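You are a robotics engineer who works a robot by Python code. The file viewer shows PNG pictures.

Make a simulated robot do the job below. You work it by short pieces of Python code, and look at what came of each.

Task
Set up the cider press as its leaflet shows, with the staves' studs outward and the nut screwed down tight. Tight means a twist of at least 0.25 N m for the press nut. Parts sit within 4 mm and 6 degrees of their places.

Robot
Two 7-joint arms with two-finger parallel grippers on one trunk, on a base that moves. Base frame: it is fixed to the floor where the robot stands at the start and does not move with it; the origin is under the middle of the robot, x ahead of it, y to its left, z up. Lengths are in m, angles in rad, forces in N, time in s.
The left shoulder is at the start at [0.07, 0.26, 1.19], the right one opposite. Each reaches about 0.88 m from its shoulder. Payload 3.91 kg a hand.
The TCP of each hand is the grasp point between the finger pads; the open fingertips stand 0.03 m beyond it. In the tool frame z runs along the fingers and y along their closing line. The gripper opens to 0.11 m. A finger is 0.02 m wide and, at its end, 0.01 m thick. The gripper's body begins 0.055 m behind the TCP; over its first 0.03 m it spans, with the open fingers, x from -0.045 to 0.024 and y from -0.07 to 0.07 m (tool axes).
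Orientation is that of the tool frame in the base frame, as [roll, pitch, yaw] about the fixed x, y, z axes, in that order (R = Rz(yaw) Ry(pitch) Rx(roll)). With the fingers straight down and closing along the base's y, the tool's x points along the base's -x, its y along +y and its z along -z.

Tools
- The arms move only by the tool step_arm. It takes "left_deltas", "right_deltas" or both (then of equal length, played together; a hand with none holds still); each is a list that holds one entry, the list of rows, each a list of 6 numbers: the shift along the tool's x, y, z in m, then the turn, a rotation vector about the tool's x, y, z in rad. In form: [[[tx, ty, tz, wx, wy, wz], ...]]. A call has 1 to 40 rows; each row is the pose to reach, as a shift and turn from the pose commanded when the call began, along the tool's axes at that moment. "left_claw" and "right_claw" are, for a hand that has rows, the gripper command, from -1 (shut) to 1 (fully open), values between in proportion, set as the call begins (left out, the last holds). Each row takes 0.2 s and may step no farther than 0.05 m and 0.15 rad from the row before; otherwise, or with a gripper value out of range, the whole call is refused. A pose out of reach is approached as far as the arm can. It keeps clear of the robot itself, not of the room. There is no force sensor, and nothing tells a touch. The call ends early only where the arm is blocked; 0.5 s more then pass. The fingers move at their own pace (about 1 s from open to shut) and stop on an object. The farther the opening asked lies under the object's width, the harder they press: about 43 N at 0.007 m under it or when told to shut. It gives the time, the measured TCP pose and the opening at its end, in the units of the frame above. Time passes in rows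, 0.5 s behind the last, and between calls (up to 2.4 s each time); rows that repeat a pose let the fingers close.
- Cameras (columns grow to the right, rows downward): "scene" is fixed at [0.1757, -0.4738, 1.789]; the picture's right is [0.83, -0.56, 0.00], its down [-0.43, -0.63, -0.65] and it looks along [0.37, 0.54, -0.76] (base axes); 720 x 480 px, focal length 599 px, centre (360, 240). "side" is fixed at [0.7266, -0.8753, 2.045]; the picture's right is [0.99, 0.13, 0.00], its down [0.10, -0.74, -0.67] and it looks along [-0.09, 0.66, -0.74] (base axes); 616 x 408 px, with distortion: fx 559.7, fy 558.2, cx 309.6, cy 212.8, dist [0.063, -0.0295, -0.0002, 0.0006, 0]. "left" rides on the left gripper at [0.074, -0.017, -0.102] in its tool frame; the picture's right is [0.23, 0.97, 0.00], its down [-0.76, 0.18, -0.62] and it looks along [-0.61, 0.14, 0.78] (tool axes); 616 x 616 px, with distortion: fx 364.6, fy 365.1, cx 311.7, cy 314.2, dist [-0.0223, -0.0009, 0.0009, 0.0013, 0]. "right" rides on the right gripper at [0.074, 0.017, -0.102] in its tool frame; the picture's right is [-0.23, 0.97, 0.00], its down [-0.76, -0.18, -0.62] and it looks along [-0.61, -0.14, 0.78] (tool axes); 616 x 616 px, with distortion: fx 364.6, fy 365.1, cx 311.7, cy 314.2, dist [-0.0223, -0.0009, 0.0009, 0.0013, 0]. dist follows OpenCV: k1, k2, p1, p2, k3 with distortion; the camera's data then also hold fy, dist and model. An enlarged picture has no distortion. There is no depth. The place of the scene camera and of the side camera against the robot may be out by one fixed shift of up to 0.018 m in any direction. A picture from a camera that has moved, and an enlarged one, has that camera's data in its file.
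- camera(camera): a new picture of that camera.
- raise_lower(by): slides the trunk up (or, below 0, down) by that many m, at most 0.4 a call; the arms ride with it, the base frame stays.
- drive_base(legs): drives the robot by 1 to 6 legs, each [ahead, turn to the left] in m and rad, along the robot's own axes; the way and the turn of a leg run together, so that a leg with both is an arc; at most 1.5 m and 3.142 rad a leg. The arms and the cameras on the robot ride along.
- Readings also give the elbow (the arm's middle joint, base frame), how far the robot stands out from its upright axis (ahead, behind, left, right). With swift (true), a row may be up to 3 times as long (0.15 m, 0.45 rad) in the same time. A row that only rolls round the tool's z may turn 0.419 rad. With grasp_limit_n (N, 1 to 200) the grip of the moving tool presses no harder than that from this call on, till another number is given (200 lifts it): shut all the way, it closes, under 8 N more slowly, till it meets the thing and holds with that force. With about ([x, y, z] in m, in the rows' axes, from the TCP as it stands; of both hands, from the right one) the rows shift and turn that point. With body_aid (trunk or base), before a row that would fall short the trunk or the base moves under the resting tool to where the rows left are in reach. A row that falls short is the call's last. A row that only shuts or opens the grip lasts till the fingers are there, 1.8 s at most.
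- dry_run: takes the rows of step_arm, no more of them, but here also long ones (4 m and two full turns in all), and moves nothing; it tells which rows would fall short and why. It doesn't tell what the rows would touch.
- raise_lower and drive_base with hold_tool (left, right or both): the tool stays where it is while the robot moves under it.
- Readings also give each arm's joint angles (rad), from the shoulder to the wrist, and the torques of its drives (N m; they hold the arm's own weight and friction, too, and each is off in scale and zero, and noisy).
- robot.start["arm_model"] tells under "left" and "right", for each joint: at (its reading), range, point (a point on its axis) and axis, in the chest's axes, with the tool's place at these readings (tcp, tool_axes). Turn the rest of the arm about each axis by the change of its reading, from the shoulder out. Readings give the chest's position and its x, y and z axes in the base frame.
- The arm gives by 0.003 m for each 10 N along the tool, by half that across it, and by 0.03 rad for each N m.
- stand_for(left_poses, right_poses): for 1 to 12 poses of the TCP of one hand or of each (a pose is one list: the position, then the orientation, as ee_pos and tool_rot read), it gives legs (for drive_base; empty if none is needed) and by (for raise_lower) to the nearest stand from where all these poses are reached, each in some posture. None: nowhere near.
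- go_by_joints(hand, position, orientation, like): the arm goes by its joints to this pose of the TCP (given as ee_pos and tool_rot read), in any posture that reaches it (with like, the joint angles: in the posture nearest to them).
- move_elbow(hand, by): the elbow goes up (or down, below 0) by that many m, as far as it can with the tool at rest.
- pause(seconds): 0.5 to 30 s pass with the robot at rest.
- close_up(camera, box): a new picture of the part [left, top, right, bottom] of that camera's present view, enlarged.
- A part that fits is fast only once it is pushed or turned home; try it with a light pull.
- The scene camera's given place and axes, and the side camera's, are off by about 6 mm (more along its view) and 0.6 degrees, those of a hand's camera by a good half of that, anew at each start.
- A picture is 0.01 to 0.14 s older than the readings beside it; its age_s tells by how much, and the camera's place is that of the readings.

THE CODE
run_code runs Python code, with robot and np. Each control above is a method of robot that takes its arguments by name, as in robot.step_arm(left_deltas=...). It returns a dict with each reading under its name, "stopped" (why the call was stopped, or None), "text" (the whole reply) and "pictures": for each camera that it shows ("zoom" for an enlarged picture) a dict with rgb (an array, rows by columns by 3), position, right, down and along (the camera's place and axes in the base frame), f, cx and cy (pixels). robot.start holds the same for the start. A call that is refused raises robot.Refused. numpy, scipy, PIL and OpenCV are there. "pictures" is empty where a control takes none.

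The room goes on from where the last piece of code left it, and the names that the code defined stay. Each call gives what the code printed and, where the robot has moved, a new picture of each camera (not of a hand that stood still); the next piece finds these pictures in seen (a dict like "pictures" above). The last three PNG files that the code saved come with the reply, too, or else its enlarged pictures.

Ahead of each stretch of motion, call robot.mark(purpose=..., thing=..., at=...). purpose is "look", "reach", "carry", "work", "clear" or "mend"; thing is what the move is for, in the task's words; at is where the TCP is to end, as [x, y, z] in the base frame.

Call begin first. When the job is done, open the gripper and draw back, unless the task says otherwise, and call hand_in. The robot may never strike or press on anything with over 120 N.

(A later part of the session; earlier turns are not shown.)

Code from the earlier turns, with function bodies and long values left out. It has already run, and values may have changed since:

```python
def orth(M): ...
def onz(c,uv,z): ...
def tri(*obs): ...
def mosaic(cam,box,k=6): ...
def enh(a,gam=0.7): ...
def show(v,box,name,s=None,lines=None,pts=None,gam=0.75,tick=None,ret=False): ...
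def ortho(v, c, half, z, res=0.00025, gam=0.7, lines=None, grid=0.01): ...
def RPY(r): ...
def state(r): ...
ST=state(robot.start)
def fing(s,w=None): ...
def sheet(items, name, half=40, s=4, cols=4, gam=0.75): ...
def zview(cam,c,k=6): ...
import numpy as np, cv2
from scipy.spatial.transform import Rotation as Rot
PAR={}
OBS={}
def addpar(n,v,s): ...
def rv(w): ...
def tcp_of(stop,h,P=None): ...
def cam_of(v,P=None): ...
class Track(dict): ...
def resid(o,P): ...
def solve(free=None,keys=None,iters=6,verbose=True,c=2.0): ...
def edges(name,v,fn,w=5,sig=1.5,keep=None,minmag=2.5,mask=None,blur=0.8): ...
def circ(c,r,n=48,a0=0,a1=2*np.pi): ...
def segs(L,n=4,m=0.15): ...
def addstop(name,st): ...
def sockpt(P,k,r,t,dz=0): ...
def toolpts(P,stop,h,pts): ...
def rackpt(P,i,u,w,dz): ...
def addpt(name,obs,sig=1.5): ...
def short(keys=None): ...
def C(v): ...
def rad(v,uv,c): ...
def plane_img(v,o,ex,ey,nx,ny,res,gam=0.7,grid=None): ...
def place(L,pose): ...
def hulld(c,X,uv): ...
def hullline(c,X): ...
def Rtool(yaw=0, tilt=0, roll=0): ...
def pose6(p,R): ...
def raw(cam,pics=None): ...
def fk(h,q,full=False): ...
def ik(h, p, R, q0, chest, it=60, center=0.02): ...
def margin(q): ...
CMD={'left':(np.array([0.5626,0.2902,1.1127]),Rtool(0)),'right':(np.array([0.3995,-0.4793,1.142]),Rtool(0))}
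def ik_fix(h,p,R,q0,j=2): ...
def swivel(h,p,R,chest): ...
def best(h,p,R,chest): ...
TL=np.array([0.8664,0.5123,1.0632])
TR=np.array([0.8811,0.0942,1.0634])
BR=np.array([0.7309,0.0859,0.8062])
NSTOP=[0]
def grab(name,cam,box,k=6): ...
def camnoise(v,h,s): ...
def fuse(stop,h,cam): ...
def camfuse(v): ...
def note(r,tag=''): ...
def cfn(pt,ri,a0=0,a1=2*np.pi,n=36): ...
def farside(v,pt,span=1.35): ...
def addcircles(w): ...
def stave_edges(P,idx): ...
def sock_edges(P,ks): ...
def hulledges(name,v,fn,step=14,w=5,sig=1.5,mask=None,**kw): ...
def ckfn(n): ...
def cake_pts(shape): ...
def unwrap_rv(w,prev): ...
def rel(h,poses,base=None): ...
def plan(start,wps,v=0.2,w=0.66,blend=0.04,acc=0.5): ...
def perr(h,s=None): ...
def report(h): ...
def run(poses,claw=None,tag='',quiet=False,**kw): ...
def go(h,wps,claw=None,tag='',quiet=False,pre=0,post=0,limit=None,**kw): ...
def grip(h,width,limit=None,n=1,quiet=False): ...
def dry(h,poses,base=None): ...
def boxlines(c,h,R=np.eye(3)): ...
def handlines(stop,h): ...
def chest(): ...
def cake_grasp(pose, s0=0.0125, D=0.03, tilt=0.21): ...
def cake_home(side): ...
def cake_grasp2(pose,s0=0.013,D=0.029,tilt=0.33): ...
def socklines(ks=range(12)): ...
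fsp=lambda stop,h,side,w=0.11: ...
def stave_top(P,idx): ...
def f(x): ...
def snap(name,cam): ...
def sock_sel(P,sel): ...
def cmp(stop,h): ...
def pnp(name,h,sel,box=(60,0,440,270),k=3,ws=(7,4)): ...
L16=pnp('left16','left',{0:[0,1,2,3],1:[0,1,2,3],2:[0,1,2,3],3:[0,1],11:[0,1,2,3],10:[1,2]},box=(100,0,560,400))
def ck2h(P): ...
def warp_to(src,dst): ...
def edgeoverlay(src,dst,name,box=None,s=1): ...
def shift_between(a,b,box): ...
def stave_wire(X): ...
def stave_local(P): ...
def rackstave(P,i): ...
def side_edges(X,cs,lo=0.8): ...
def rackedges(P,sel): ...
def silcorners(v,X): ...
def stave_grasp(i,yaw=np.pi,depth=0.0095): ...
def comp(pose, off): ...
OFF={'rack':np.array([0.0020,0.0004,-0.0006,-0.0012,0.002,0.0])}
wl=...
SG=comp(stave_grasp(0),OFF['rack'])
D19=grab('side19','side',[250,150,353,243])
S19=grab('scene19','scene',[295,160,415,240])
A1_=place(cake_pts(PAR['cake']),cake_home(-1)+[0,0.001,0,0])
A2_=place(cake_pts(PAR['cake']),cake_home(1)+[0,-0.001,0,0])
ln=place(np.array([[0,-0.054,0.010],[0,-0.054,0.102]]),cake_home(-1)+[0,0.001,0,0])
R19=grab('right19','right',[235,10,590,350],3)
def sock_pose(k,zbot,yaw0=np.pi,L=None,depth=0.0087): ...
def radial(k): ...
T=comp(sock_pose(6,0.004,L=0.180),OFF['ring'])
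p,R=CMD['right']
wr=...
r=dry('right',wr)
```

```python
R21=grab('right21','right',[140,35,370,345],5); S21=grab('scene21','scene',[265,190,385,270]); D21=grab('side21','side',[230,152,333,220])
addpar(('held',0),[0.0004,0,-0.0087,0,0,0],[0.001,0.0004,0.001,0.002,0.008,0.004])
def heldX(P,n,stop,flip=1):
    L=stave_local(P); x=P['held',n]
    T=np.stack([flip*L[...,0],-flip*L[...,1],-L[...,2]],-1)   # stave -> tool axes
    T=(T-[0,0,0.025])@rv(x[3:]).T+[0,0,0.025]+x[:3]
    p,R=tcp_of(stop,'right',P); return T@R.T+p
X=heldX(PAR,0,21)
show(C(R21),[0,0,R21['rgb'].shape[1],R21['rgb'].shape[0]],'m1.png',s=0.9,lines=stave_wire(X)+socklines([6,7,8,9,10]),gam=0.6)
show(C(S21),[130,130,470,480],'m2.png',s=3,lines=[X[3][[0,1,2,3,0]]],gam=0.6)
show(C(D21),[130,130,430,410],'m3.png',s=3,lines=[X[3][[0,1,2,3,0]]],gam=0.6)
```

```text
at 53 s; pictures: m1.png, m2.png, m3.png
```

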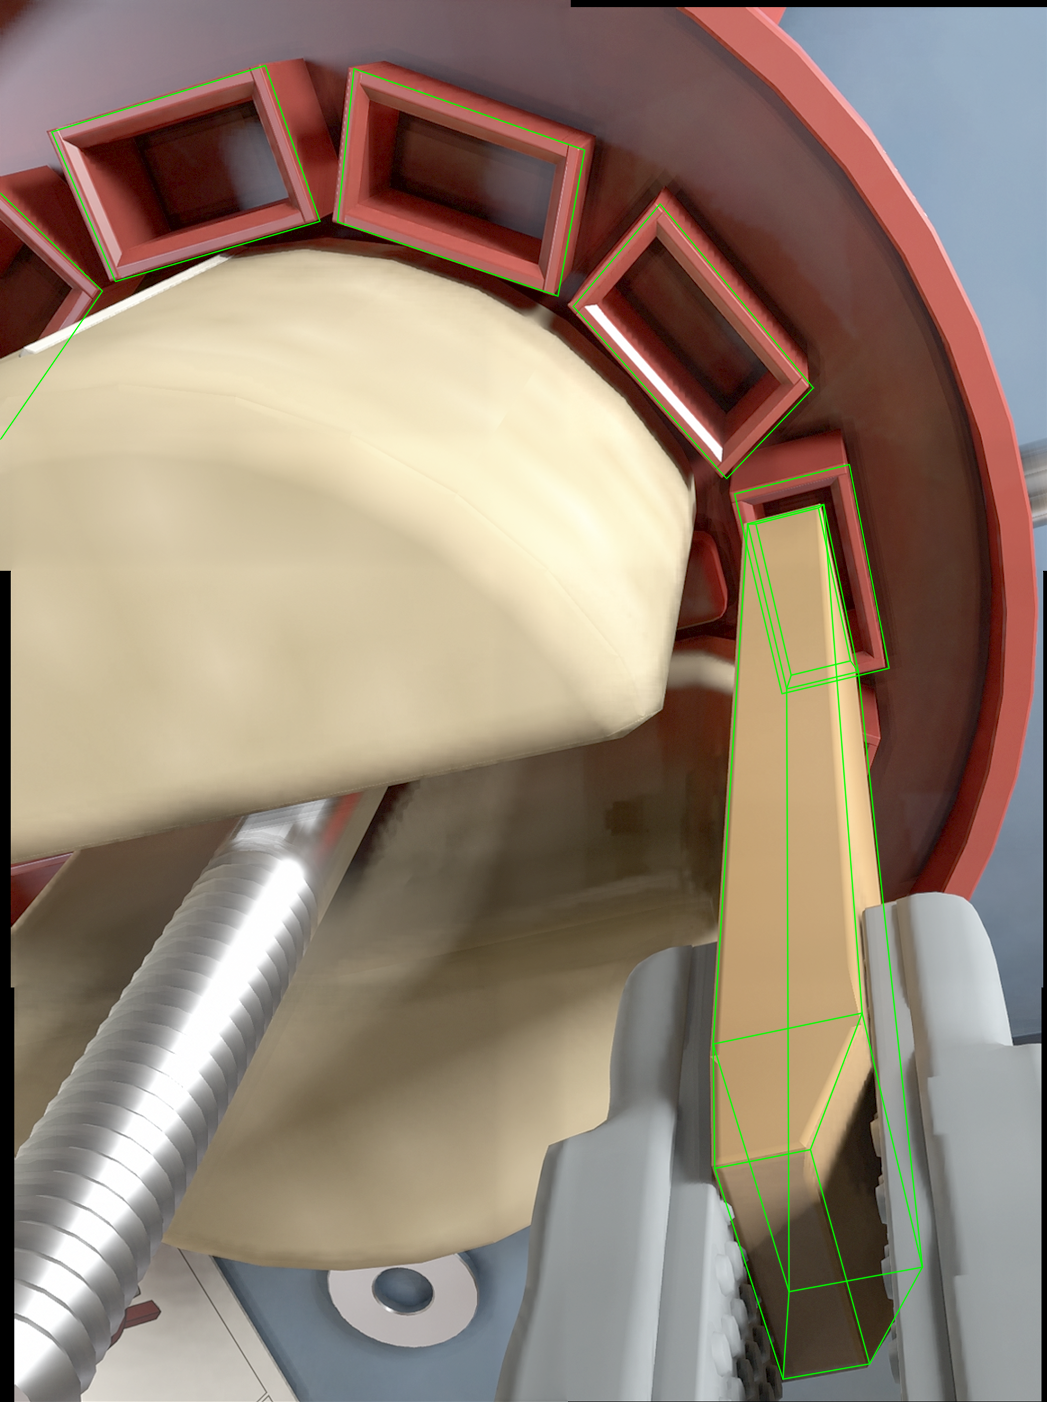

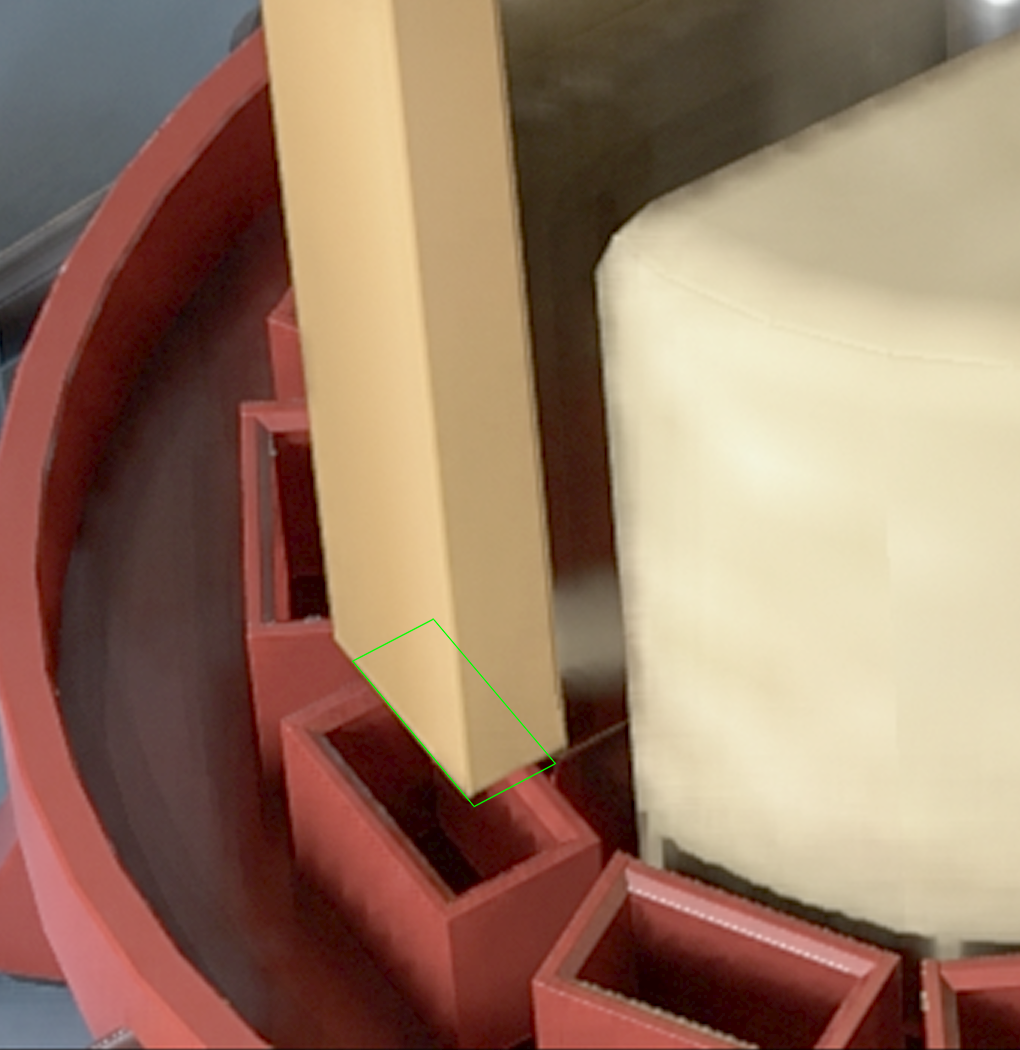

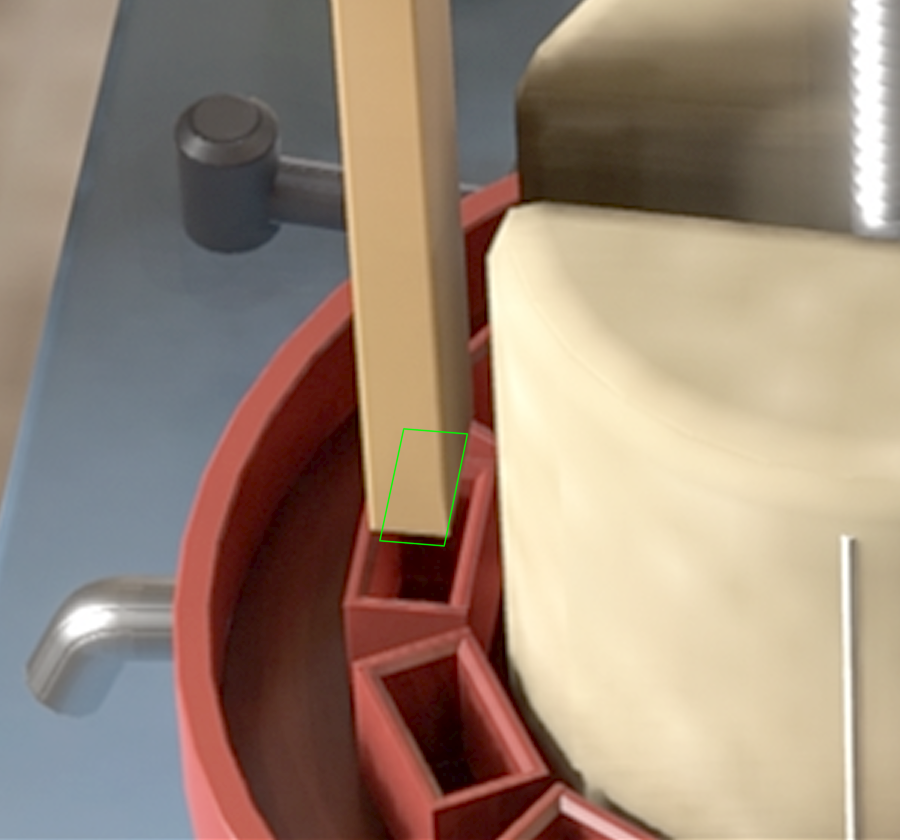

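```python
addpar('stl',[0.170,0.003,0,0],[0.003,1e-5,1e-5,1e-5])
addpar('bore',[0.0135,0.0065,0.002],[0.001,0.001,0.002])
def borept(P,k,r,t):
    b=P['bore']; s=P['sock']; return sockpt(P,k,np.array(r)*b[1]/s[2],np.array(t)*b[0]/s[1],-b[2])
pb=np.array([(0,-1,1,805,260),(0,-1,-1,1063,336),(0,1,1,866,98),(0,1,-1,1143,183),(1,-1,1,432,347),(1,-1,-1,703,262),(1,1,1,395,199),(1,1,-1,679,104),(11,1,1,1268,285),(11,1,-1,1385,487),(11,-1,-1,1263,573),(2,1,-1,256,305),(2,1,1,102,503),(2,-1,1,197,583),(2,-1,-1,356,401)],float)
OBS['bp','left16']=(L16,(lambda P: borept(P,pb[:,0],pb[:,1],pb[:,2])),pb[:,3:]/1.6+[400,20],None,1.0)
SIG=solve(free=['bore'],iters=4,verbose=False); print(PAR['bore'],np.round(resid(OBS['bp','left16'],PAR),1))
def sock_sel2(P,sel):
    L=[]
    for k,es in sel.items():
        c=sockpt(P,[k]*4,[-1,1,1,-1],[-1,-1,1,1]); d=borept(P,[k]*4,[-1,1,1,-1],[-1,-1,1,1])
        L+=[[c[i],c[(i+1)%4]] for i in es]+[[d[i],d[(i+1)%4]] for i in es]
    return segs(L,4,0.2)
def held_edges(P,n,stop,flip=1):
    X=heldX(P,n,stop,flip); a,b=(1,2) if flip==1 else (0,3)
    L=[[X[3,a],X[3,b]],[X[0,a],X[0,b]],[X[0,0],X[0,1]],[X[0,2],X[0,3]],[X[1,a]*0.8+0.2*X[3,a],X[1,a]*0.4+0.6*X[3,a]],[X[1,a]*0.4+0.6*X[3,a],X[3,a]]]
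    return segs(L,6,0.15)
OBS['foot','scene21']=(S21,lambda P: heldX(P,0,21)[3][[3,2,1]],np.array([(336,638),(470,797),(566,746)])/3+130,None,0.8)
OBS['foot','side21']=(D21,lambda P: heldX(P,0,21)[3][[2,1]],np.array([(372,530),(449,536)])/3+130,None,0.8)
for w in (6,4,3):
    edges(('e','sock','right21'),R21,lambda P: sock_sel2(P,{7:[0,1,2,3],8:[0,1,2,3],9:[0,1,2,3],6:[2]}),w=w)
    edges(('e','held','right21'),R21,lambda P: held_edges(P,0,21),w=w+1)
    SIG=solve(free=[('tcp',21,'right'),('held',0),'stl','bore'],iters=3,verbose=(w==3))
cmp(21,'right'); short([('held',0),'stl','bore'])
def foot_report(n,stop,k,flip=1):
    X=heldX(PAR,n,stop,flip); ft=X[3].mean(0); top=X[1].mean(0); c=sockpt(PAR,k,0,0); er=radial(k); et=np.array([-er[1],er[0],0])
    ax=(top-ft)/np.linalg.norm(top-ft); u=X[3,1]-X[3,0]; u/=np.linalg.norm(u)
    print('foot - socket mm: radial %.2f tangential %.2f height %.2f | lean mrad radial %.1f tang %.1f | yaw mrad %.1f'%(1000*(ft-c)@er,1000*(ft-c)@et,1000*(ft-c)[2],1000*ax@er,1000*ax@et,-1000*u@er))
    return ft,ax,-u@er,c
foot_report(0,21,6)
X=heldX(PAR,0,21)
show(C(R21),[300,0,1100,850],'m1.png',s=1.4,lines=[X[3][[0,1,2,3,0]]]+socklines([6,7,8])+[borept(PAR,[k]*5,[-1,1,1,-1,-1],[-1,-1,1,1,-1]) for k in (6,7,8)],gam=0.6)
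```

```text
[0.0135 0.0065 0.0016] [ 0.5  0.   0.4  0.  -0.1  0.3 -2.   0.4  1.5 -0.1 -0.4  0.1  0.5  1.3  0.4 -0.3 -0.8 -1.4  1.1  0.6 -0.8  2.3 -0.1 -1.7  0.6 -0.9  0.3  0.7 -1.5
 -0.2]
{('e', 'sside', 'right18'): (32, 0.63), ('e', 'sside', 'right4'): (80, 0.49), ('e', 'sside', 'scene0'): (91, 0.43), ('e', 'sside', 'side0'): (96, 0.85), ('e', 'sside', 'right19'): (32, 0.97), ('bp', 'left16'): (30, 0.88), ('foot', 'scene21'): (6, 0.3), ('foot', 'side21'): (4, 0.51), ('e', 'sock', 'right21'): (104, 0.46), ('e', 'held', 'right21'): (36, 0.36)}
21 right read [ 0.8 -0.9  0.1] [-1.1 -1.  -0. ] cam [ 0.3  0.4 -0.4] [ 0.7 -0.5  0.7] cmd (array([-0.3,  0.7, -0.4]), array([ 3.8, -0.4, -0.5]))
('held', 0) [ 0.0003 -0.0004 -0.0081  0.0013  0.0021  0.0009] [0.0003 0.0001 0.0005 0.0008 0.0022 0.003 ]
stl [ 0.1683  0.003  -0.      0.    ] [0.0006 0.     0.     0.    ]
bore [0.0135 0.0065 0.0015] [0.     0.     0.0001]
foot - socket mm: radial -1.11 tangential 2.29 height 15.98 | lean mrad radial 2.9 tang -4.9 | yaw mrad -0.4
at 53 s; pictures: m1.png
```

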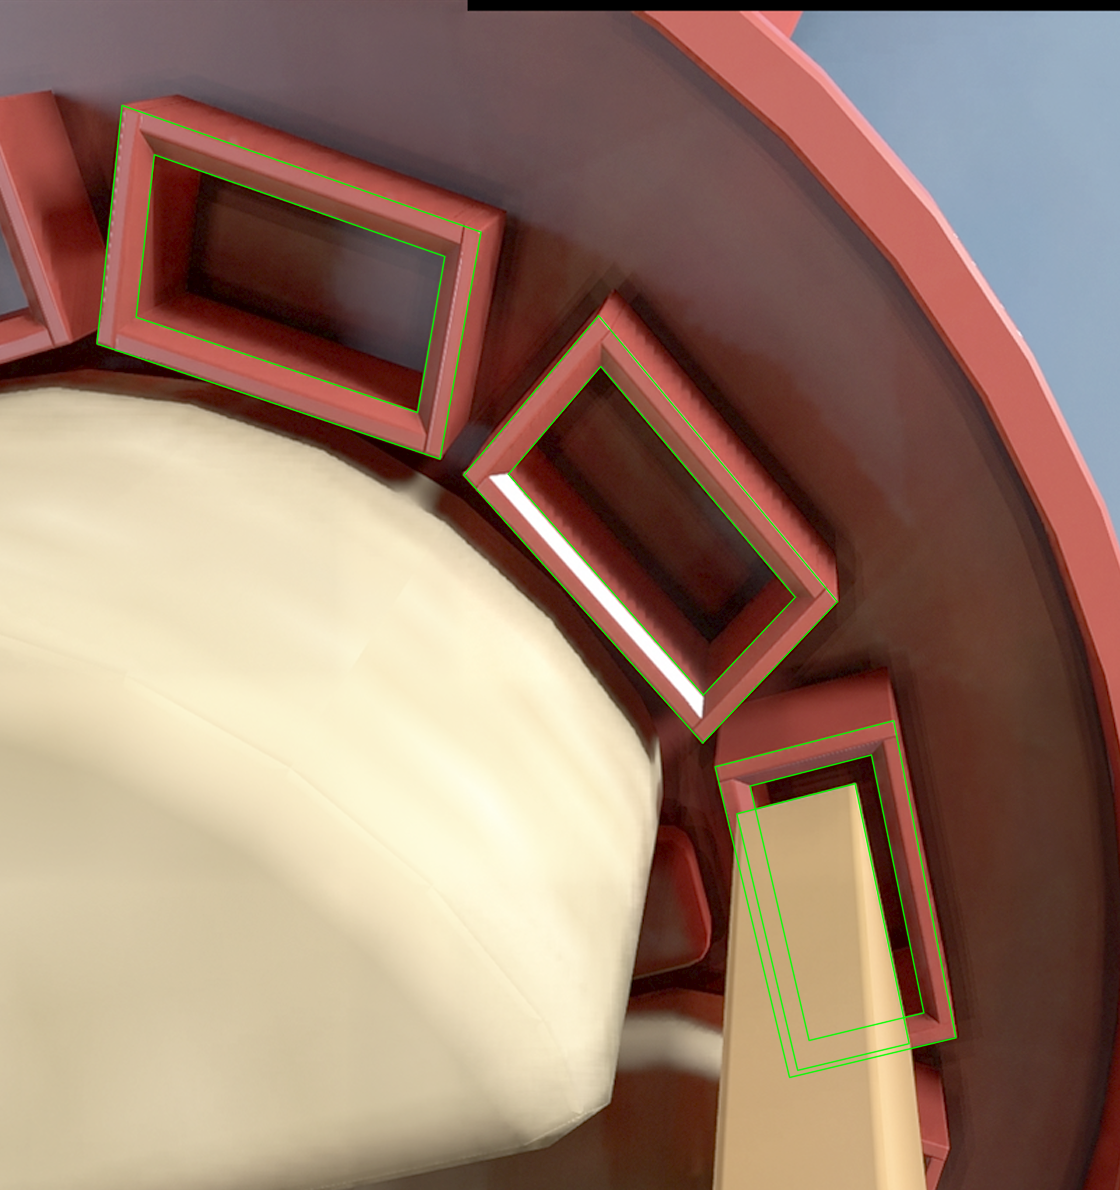

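```python
def corrected(n,stop,k,height,flip=1,gain=1.0,glean=0.7):
    ft,ax,yw,c=foot_report(n,stop,k,flip)
    w=glean*np.cross(ax,[0,0,1.])+np.array([0,0,-yw*0.7]); p,R=CMD['right']; pt,_=tcp_of(stop,'right')
    d=c+[0,0,height]-ft; d[:2]*=gain
    return p+d-np.cross(w,ft-pt), rv(w)@R
T=corrected(0,21,6,0.003); p=CMD['right'][0]
go('right',[(T[0]+[0,0,0.006],T[1],0.03,0.003),(T[0],T[1],0.03)],tag='s near')
def measure(n,k,flip=1,sel=None,box=(140,35,370,345),tagn=None):
    st=NSTOP[0]; name='right%d'%st; v=grab(name,'right',list(box),5)
    sel=sel or {(k+flip)%12:[0,1,2,3],(k+2*flip)%12:[0,1,2,3],(k+3*flip)%12:[0,1,2,3],k:[2 if flip==1 else 0]}
    for w in (7,4,3):
        edges(('e','sock',name),v,lambda P: sock_sel2(P,sel),w=w)
        edges(('e','held',name),v,lambda P: held_edges(P,n,st,flip),w=w+1)
        solve(free=[('tcp',st,'right'),('held',n)],keys=[('e','sock',name),('e','held',name)]+[q for q in OBS if q[0]=='foot'],iters=3,verbose=False)
    print({q[1]:(len(OBS[q][2]),round(float(np.median(np.abs(resid(OBS[q],PAR))))*1.5*1.48,2)) for q in (('e','sock',name),('e','held',name))},'held',PAR['held',n])
    cmp(st,'right'); foot_report(n,st,k,flip); X=heldX(PAR,n,st,flip)
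    show(C(v),[150,0,1100,850],'m1.png',s=1.1,lines=[X[3][[0,1,2,3,0]]]+[borept(PAR,[j]*5,[-1,1,1,-1,-1],[-1,-1,1,1,-1]) for j in set(sel)|{k}],gam=0.6)
    return st
st=measure(0,6)
```

```text
foot - socket mm: radial -1.11 tangential 2.29 height 15.98 | lean mrad radial 2.9 tang -4.9 | yaw mrad -0.4
right t 54.3 p [0.5012 0.1713 1.0664] err mm [ 1.1 -0.4  0.4] mrad [-8.4 -2.7  0.2] w 0.011 chest z 1.4101 
   q [ 1.646 -0.059 -1.984  2.169 -1.182 -0.168  2.18 ] tq [14.73  0.56  7.94  1.25  0.01 -0.1   0.1 ]
{'sock': (104, 0.5), 'held': (36, 0.28)} held [ 0.0003 -0.0004 -0.0081  0.0013  0.0021  0.001 ]
22 right read [ 1.3 -0.2  0.2] [-1.5 -1.2 -0.6] cam [-0.5 -0.4 -0.1] [1.1 0.2 0.7] cmd (array([ 0.2,  0.2, -0.3]), array([ 6.8,  1.5, -0.8]))
foot - socket mm: radial 0.27 tangential -0.02 height 2.89 | lean mrad radial 2.7 tang -4.5 | yaw mrad 0.1
at 54 s; pictures: scene, right, side, m1.png
```

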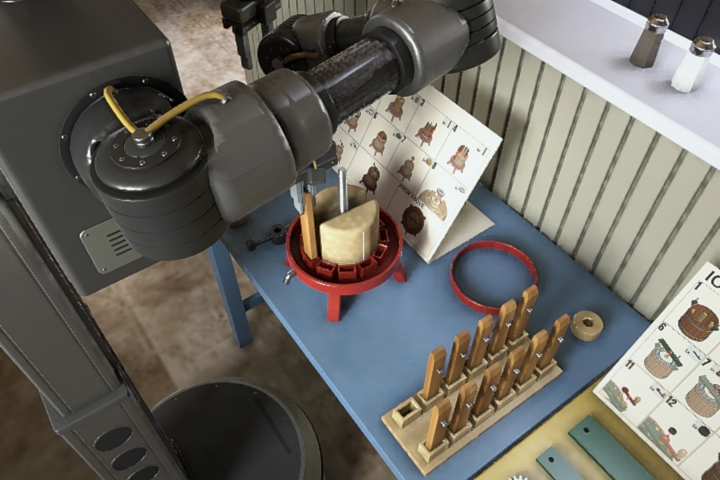

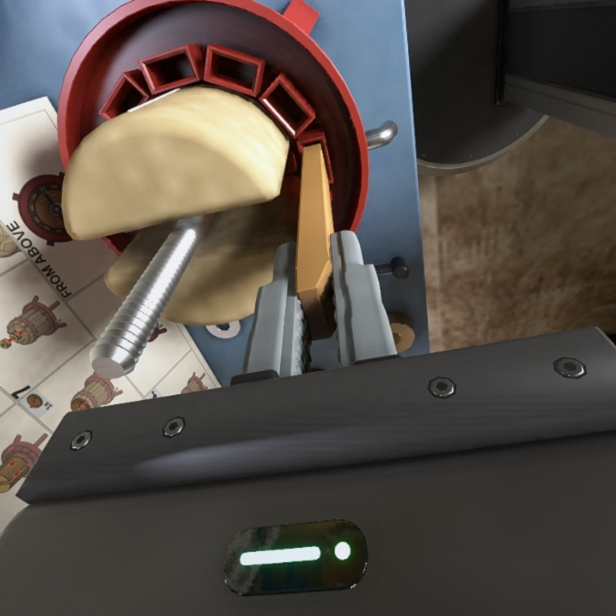

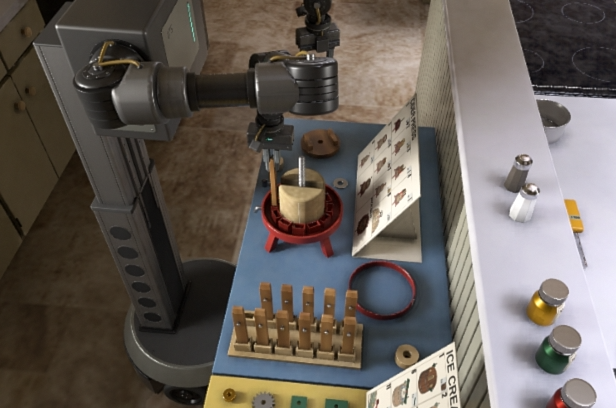

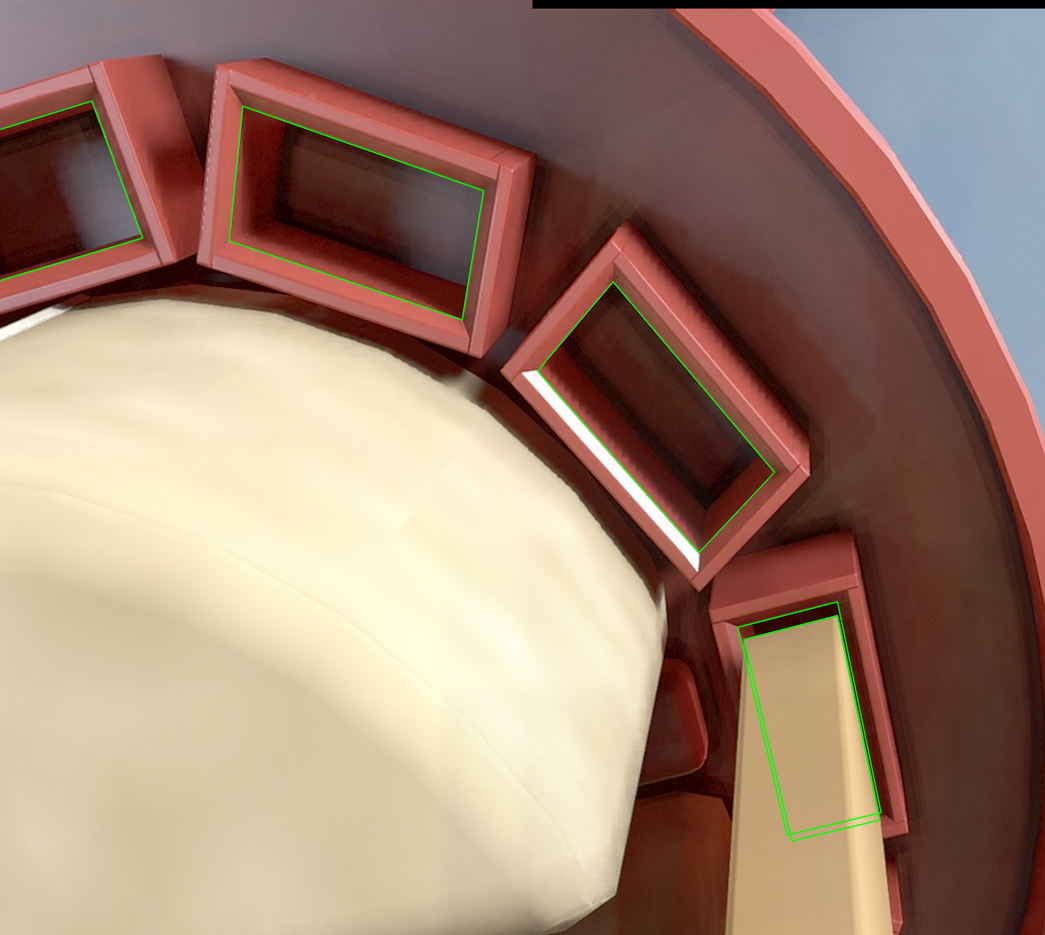

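```python
p,R=CMD['right']
go('right',[(p+[0,0,-0.007],R,0.02,0.001),(p+[0,0,-0.0315],R,0.04)],tag='s in')
st=measure(0,6)
```

```text
right t 55.9 p [0.5014 0.1716 1.039 ] err mm [ 1.3 -0.1  4.5] mrad [-6.3 -3.7  3.2] w 0.011 chest z 1.4097 
   q [ 1.58  -0.061 -2.028  2.117 -1.171 -0.227  2.129] tq [11.7  -0.92  5.7   0.25  0.69 -0.15  0.03]
{'sock': (94, 0.55), 'held': (29, 0.49)} held [ 0.0002 -0.0004 -0.008   0.0013  0.0018  0.0012]
23 right read [1.3 0.2 0.4] [-0.3  0.4  0.9] cam [-0.  -0.  -0.5] [ 0.7 -0.9 -1.5] cmd (array([ 0. ,  0.3, -4.1]), array([ 6.1,  4.1, -2.3]))
foot - socket mm: radial -0.41 tangential -0.19 height -24.94 | lean mrad radial 5.2 tang -3.5 | yaw mrad 1.4
at 56 s; pictures: scene, right, side, m1.png
```

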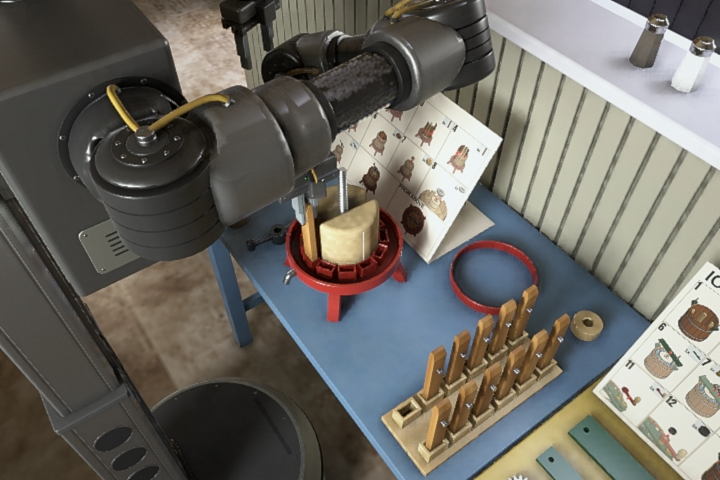

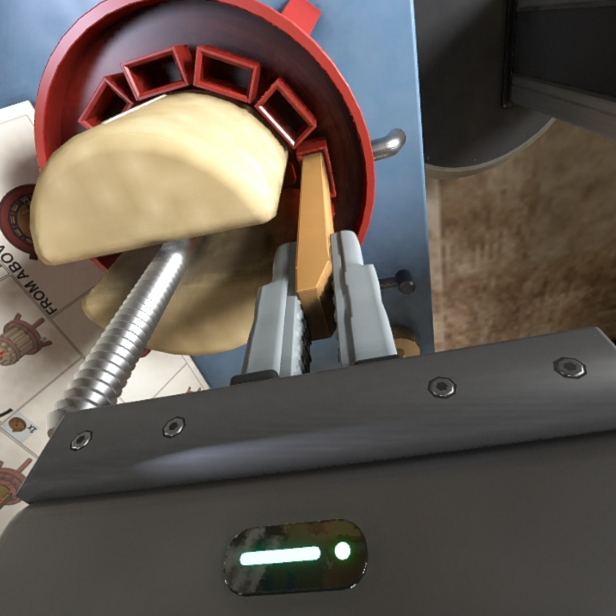

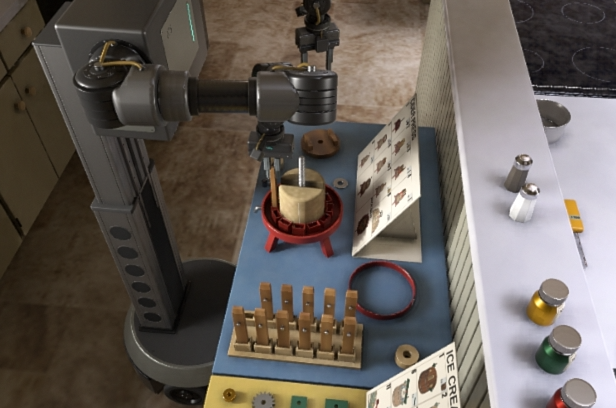

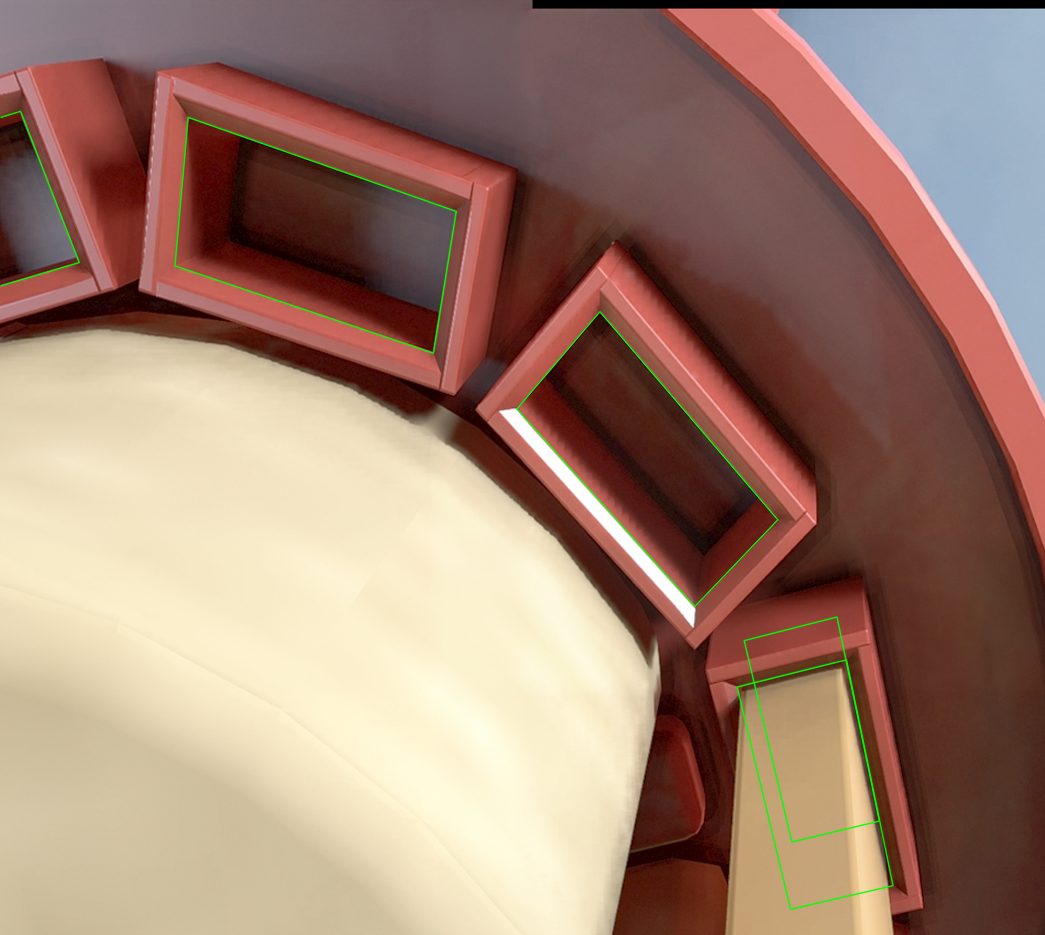

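```python
p,R=CMD['right']; pc=p+[0,0,0.0038]   # command at which the foot just touches
robot.mark(purpose='work',thing='stave 1 (press home, light pull)',at=[float(x) for x in pc])
rows=[(pc+[0,0,z],R) for z in (-0.007,-0.010,-0.010,-0.006,-0.002,0.001,0.003,0.003)]
run({'right':rows},tag='pull test')
st=measure(0,6)
```

```text
right t 57.8 p [0.5008 0.1712 1.0417] err mm [ 0.7 -0.5  0.4] mrad [-0.4 -1.6  1.2] w 0.011 chest z 1.4091 
   q [ 1.585 -0.056 -2.019  2.129 -1.173 -0.223  2.136] tq [14.87  0.05  8.63  1.08  0.26  0.28  0.05]
{'sock': (91, 0.49), 'held': (36, 0.44)} held [-0.0007 -0.0007 -0.0069  0.0034  0.0008 -0.0008]
24 right read [ 1.2 -0.   0.2] [0.7 0.4 0. ] cam [ 0.5 -0.5 -1.6] [-0.4 -1.  -0.7] cmd (array([ 0.5,  0.5, -0.2]), array([ 1.1,  2. , -1.1]))
foot - socket mm: radial -0.16 tangential -1.93 height -23.04 | lean mrad radial 5.3 tang 2.6 | yaw mrad 2.3
at 58 s; pictures: scene, right, side, m1.png
```

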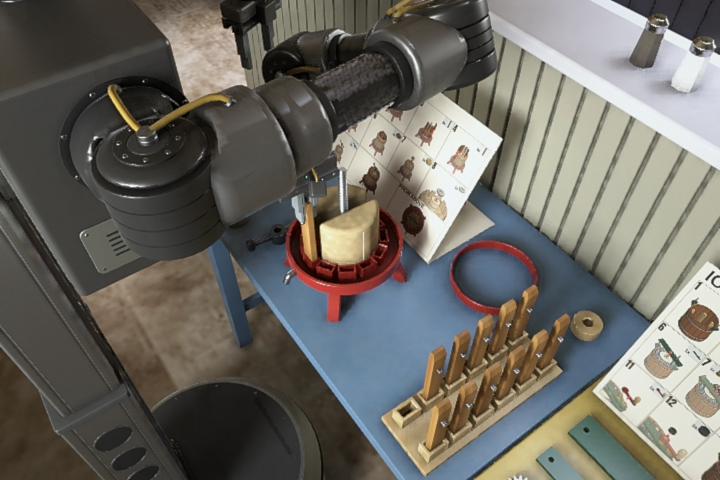

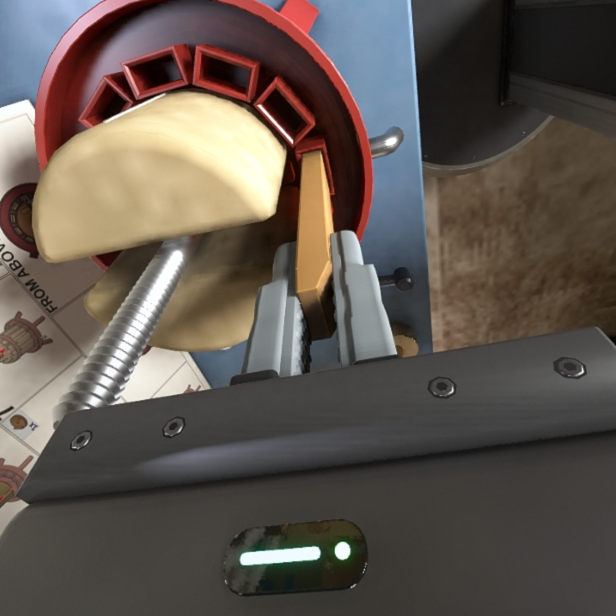

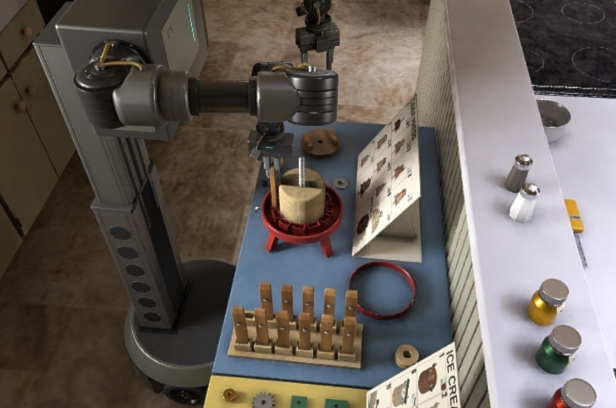

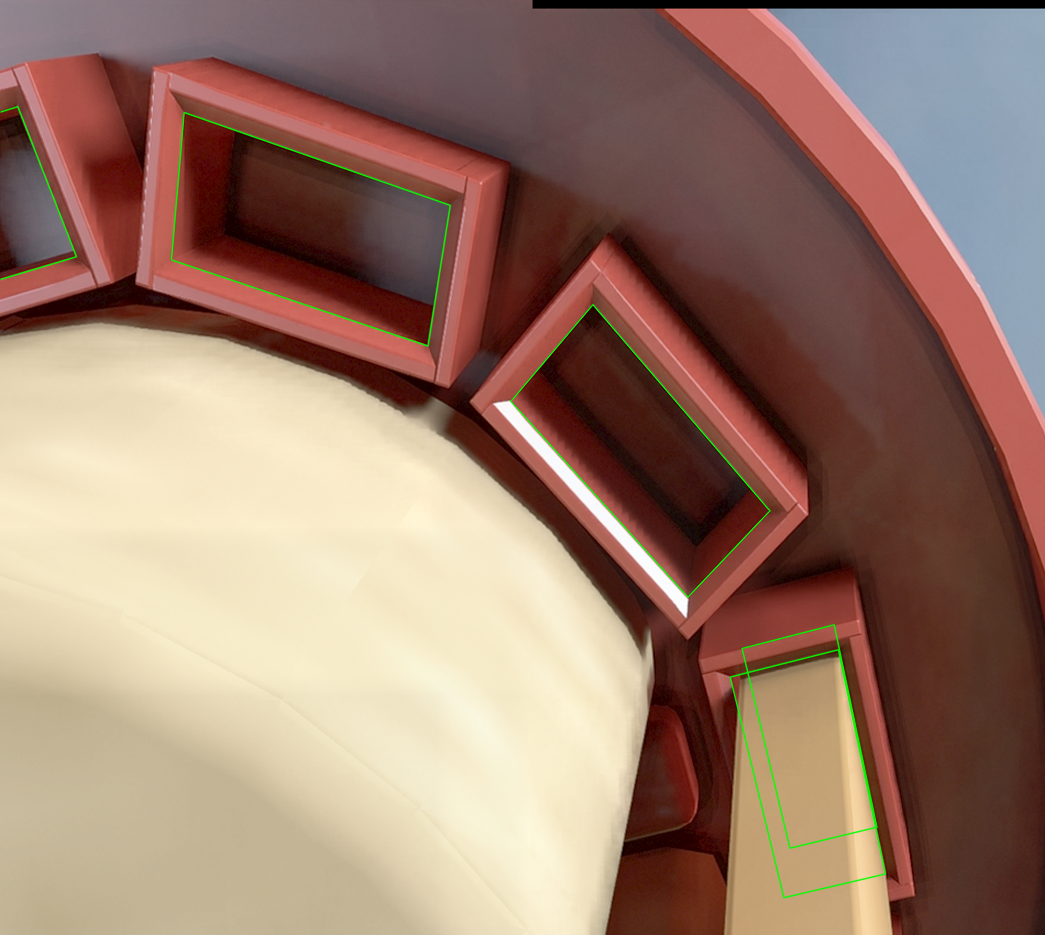

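```python
del OBS['e','held','right24'],OBS['e','held','right23']
PAR['held',0][:]=[0.0003,-0.0004,-0.0081,0.0013,0.0021,0.001]
def sd_box(X,c,h,yaw=0,R=None):
    R=Rot.from_euler('z',yaw).as_matrix() if R is None else R
    q=np.abs((X-c)@R)-h; return np.linalg.norm(np.maximum(q,0),axis=1)+np.minimum(q.max(1),0)
def sd_cyl(X,c,r,z0,z1):
    q=np.stack([np.linalg.norm(X[:,:2]-c[:2],axis=1)-r,np.abs(X[:,2]-(z0+z1)/2)-(z1-z0)/2],1); return np.linalg.norm(np.maximum(q,0),axis=1)+np.minimum(q.max(1),0)
def boxpts(lo,hi,d=0.005):
    g=[np.linspace(a,b,max(2,int((b-a)/d)+1)) for a,b in zip(lo,hi)]; G=np.stack(np.meshgrid(*g,indexing='ij'),-1).reshape(-1,3)
    return G[(np.isclose(G,lo)|np.isclose(G,hi)).sum(1)>=1]
def handpts(h,w):
    s=1 if h=='right' else -1; P=[]
    for a in (-1,1):
        for lo,hi,z0,z1 in ((0,0.01,0,0.03),(0,0.015,-0.04,0),(0,0.017,-0.055,-0.04)):
            y=sorted([a*(w/2+lo),a*(w/2+hi)]); P.append(boxpts([-0.01,y[0],z0],[0.01,y[1],z1]))
    P+=[boxpts([-0.024,-0.055,-0.095],[0.024,0.055,-0.055],0.008),boxpts([-0.046,-0.02,-0.1],[-0.024,0.02,-0.058],0.008),boxpts([0.06,s*0.017-0.016,-0.13],[0.1,s*0.017+0.016,-0.092],0.008),boxpts([-0.045,-0.045,-0.24],[0.045,0.045,-0.11],0.015)]
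    return np.vstack(P)
INRACK=set(range(1,12)); PLACED={6}; EXTRA={}
def obstacles(skip=()):
    b=PAR['base']; O={'spindle':lambda X:sd_cyl(X,b,0.008,0.87,1.083),'cakes':lambda X:sd_cyl(X,b,0.0645,0.87,0.989),'ring':lambda X:sd_cyl(X,b,0.088,0.86,0.9031),'dish':lambda X:sd_cyl(X,b,0.114,0.8,0.900),'table':lambda X:X[:,2]-0.8,
       'rack':lambda X:sd_box(X,rackpt(PAR,0,0.125,-0.037,-0.167),np.array([0.16,0.06,0.015]),PAR['rack'][3]),'wall':lambda X:sd_box(X,np.array([1.15,0,0.6]),np.array([0.18,2,0.56])),
       'leaflet':lambda X:sd_box(X,(TL+BR)/2,np.array([0.21,0.15,0.003]),R=orth(np.array([(TR-TL)/0.418,(BR-TR)/0.298,np.cross((TR-TL)/0.418,(BR-TR)/0.298)]).T))}
    for i in INRACK: O['rack%d'%i]=lambda X,i=i:sd_box(X,rackpt(PAR,i,0,-0.0024,-0.085),np.array([0.013,0.006,0.085]),PAR['rack'][3])
    for k in PLACED:
        O['stave%d'%k]=lambda X,k=k:sd_box(X,sockpt(PAR,k,0,0,0.059),np.array([0.006,0.013,0.085]),b[3]+k*np.pi/6)
        O['stud%d'%k]=lambda X,k=k:sd_box(X,sockpt(PAR,k,0.9,0,0.096),np.array([0.004,0.0035,0.0035]),b[3]+k*np.pi/6)
    O.update(EXTRA); return {k:v for k,v in O.items() if k not in skip}
def clearance(h,rows,w,held=None,skip=(),thr=0.015,i0=0,i1=None):
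    pts=handpts(h,w)
    if held is not None: pts=np.vstack([pts,held])
    O=obstacles(skip); out={}; rows=[CMD[h]]+list(rows)
    for i in range(i0,(len(rows)-1 if i1 is None else (i1 if i1>0 else len(rows)-1+i1))):
        for s in (0.25,0.5,0.75,1):
            p=rows[i][0]*(1-s)+rows[i+1][0]*s; R=rows[i][1]@rv(s*Rot.from_matrix(rows[i][1].T@rows[i+1][1]).as_rotvec()); X=pts@R.T+p
            for k,f in O.items():
                d=f(X).min()
                if d<out.get(k,(thr,))[0]: out[k]=(d,i)
    return {k:(round(float(d)*1000,1),i) for k,(d,i) in out.items()}
STAVEPTS=np.vstack([boxpts([-0.013,-0.006,0.03],[0.013,0.006,0.1605]),[[0,0.0115,0.04],[0,-0.0115,0.04]]])
robot.mark(purpose='carry',thing='stave 1',at=[float(x) for x in pc])
run({'right':[(pc+[0,0,0.001],R),(pc+[0,0,-0.001],R)]},tag='reseat')
robot.mark(purpose='clear',thing='stave 1',at=[float(x) for x in pc+[0,0,0.05]])
grip('right',0.03)
```

```text
right t 58.4 p [0.5008 0.172  1.0385] err mm [0.7 0.3 1.2] mrad [-2.4  0.6  1.2] w 0.011 chest z 1.4093 
   q [ 1.576 -0.058 -2.025  2.121 -1.173 -0.227  2.129] tq [13.86 -0.81  7.33  0.78  0.41 -0.25  0.08]
right t 59.2 p [0.5015 0.1723 1.037 ] err mm [ 1.4  0.6 -0.3] mrad [-5.4 -1.7  1.2] w 0.0303 chest z 1.4092 
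   q [ 1.574 -0.059 -2.026  2.119 -1.173 -0.229  2.131] tq [14.6   0.25  8.21  1.04  0.12  0.03  0.05]
at 59 s; pictures: scene, right, side
```

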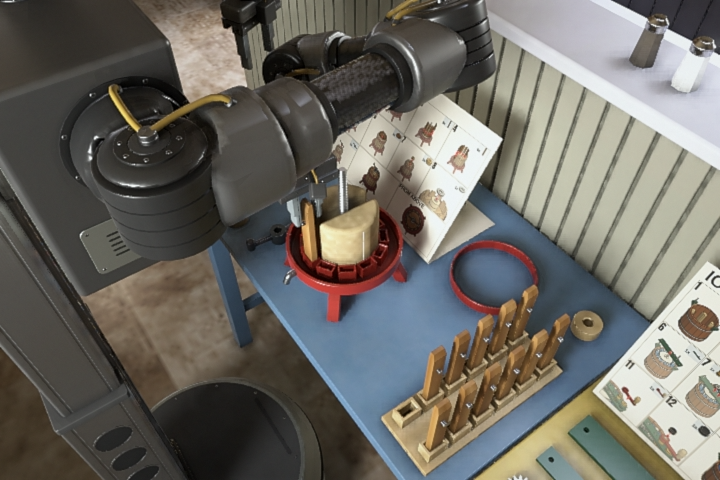

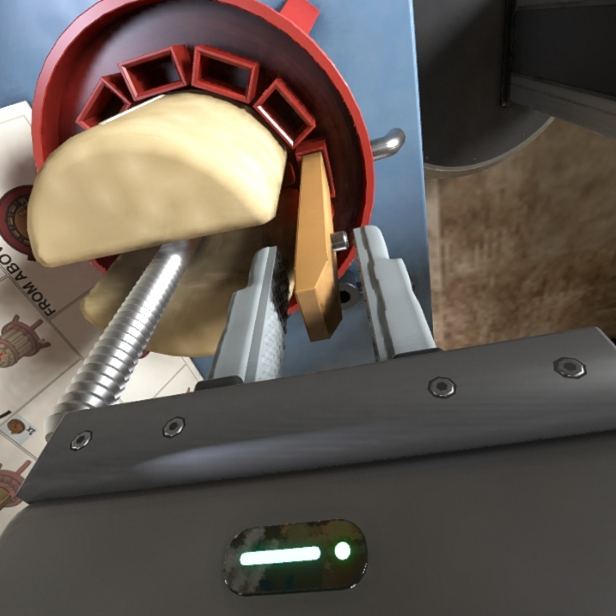

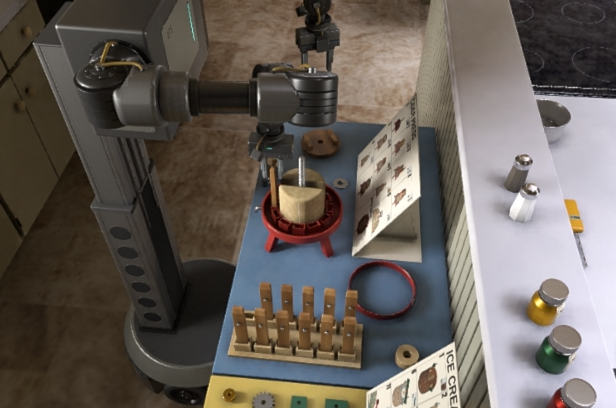

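```python
YAW=[np.pi/2+0.017]
OFF['rack']=np.array([0.0015,0.0002,0.0,-0.0015,0.004,0.0])
def fetch_plan(i,yaw=np.pi):
    p,R=CMD['right']; G=comp(stave_grasp(i,yaw),OFF['rack']); y0=YAW[0]; y1=yaw+PAR['rack'][3]
    for zt in (1.098,1.115,1.138):
        up=np.array([p[0],p[1],zt]); pre=G[0]+[0,0,0.075]
        m1=up+(pre-up)*0.4; m1[2]=zt; m2=up+(pre-up)*0.72; m2[2]=0.5*(zt+pre[2])+0.005
        for m in (m1,m2):
            if m[1]<0.05: m[0]=max(m[0],0.545)
        wr=[(up,R,0.12,0.014),(m1,Rtool(y0+0.42*(y1-y0)),0.22,0.05),(m2,Rtool(y0+0.78*(y1-y0)),0.22,0.05),(pre,G[1],0.18,0.025),(G[0],G[1],0.08)]
        rows=plan(CMD['right'],wr,w=0.72); cl=clearance('right',rows,0.03)
        bad={k:v for k,v in cl.items() if v[0]<(12 if k=='spindle' and v[1]>1 else 6)}
        if not bad: break
    return wr,rows,cl,bad,y1
def fetch(i,yaw=np.pi,label=''):
    wr,rows,cl,bad,y1=fetch_plan(i,yaw); print(len(rows),'rows',cl)
    r=dry('right',wr)
    if bad or 'every row' not in r['text']: raise RuntimeError('path')
    robot.mark(purpose='reach',thing=label,at=[float(x) for x in wr[-1][0]])
    run({'right':rows},{'right':0.03},tag='fetch'); YAW[0]=y1
def check_stave(i,flip=1):
    st=NSTOP[0]; name='right%d'%st; v=grab(name,'right',[255,160,375,350],5)
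    n=('pick',i); addpar(n,np.zeros(3),[0.003,0.003,0.001])
    fn=lambda P: segs([[X[0,j],X[0,(j+1)%4]] for X in [rackstave(P,i)+P[n]] for j in range(4)],5,0.2)
    for w in (25,10,5):
        edges(('e','pick',name),v,fn,w=w); solve(free=[n],keys=[('e','pick',name)],iters=3,verbose=False)
    X=rackstave(PAR,i)+PAR[n]; p,R=tcp_of(st,'right'); c=R.T@(rackpt(PAR,i,0,-0.0024,0)+PAR[n]-p)
    res=float(np.median(np.abs(resid(OBS['e','pick',name],PAR))))*1.5*1.48
    print('stave top in the tool frame, mm',np.round(1000*c,2),'edges',len(OBS['e','pick',name][2]),round(res,2)); del OBS['e','pick',name]
    show(C(v),[0,0,v['rgb'].shape[1],v['rgb'].shape[0]],'m2.png',s=0.6,lines=stave_wire(X)[:1],gam=0.8)
    return c,res
fetch(1,label='stave 2'); c,res=check_stave(1)
```

```text
19 rows {'stave6': (8.2, 0), 'stud6': (9.0, 0), 'rack1': (8.8, 18)}
every row is in reach
right t 63.6 p [ 0.5364 -0.1584  0.9714] err mm [ 1.1 -0.3 -0.2] mrad [-3.9 -4.1  2.7] w 0.0303 chest z 1.4102 
   q [ 1.431  0.969 -2.136  2.11  -0.997 -0.408 -0.529] tq [12.7   1.84  7.18  1.98  0.1  -0.12  0.06]
stave top in the tool frame, mm [-0.43 -1.27 -9.14] edges 20 3.39
at 64 s; pictures: scene, right, side, m2.png
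```

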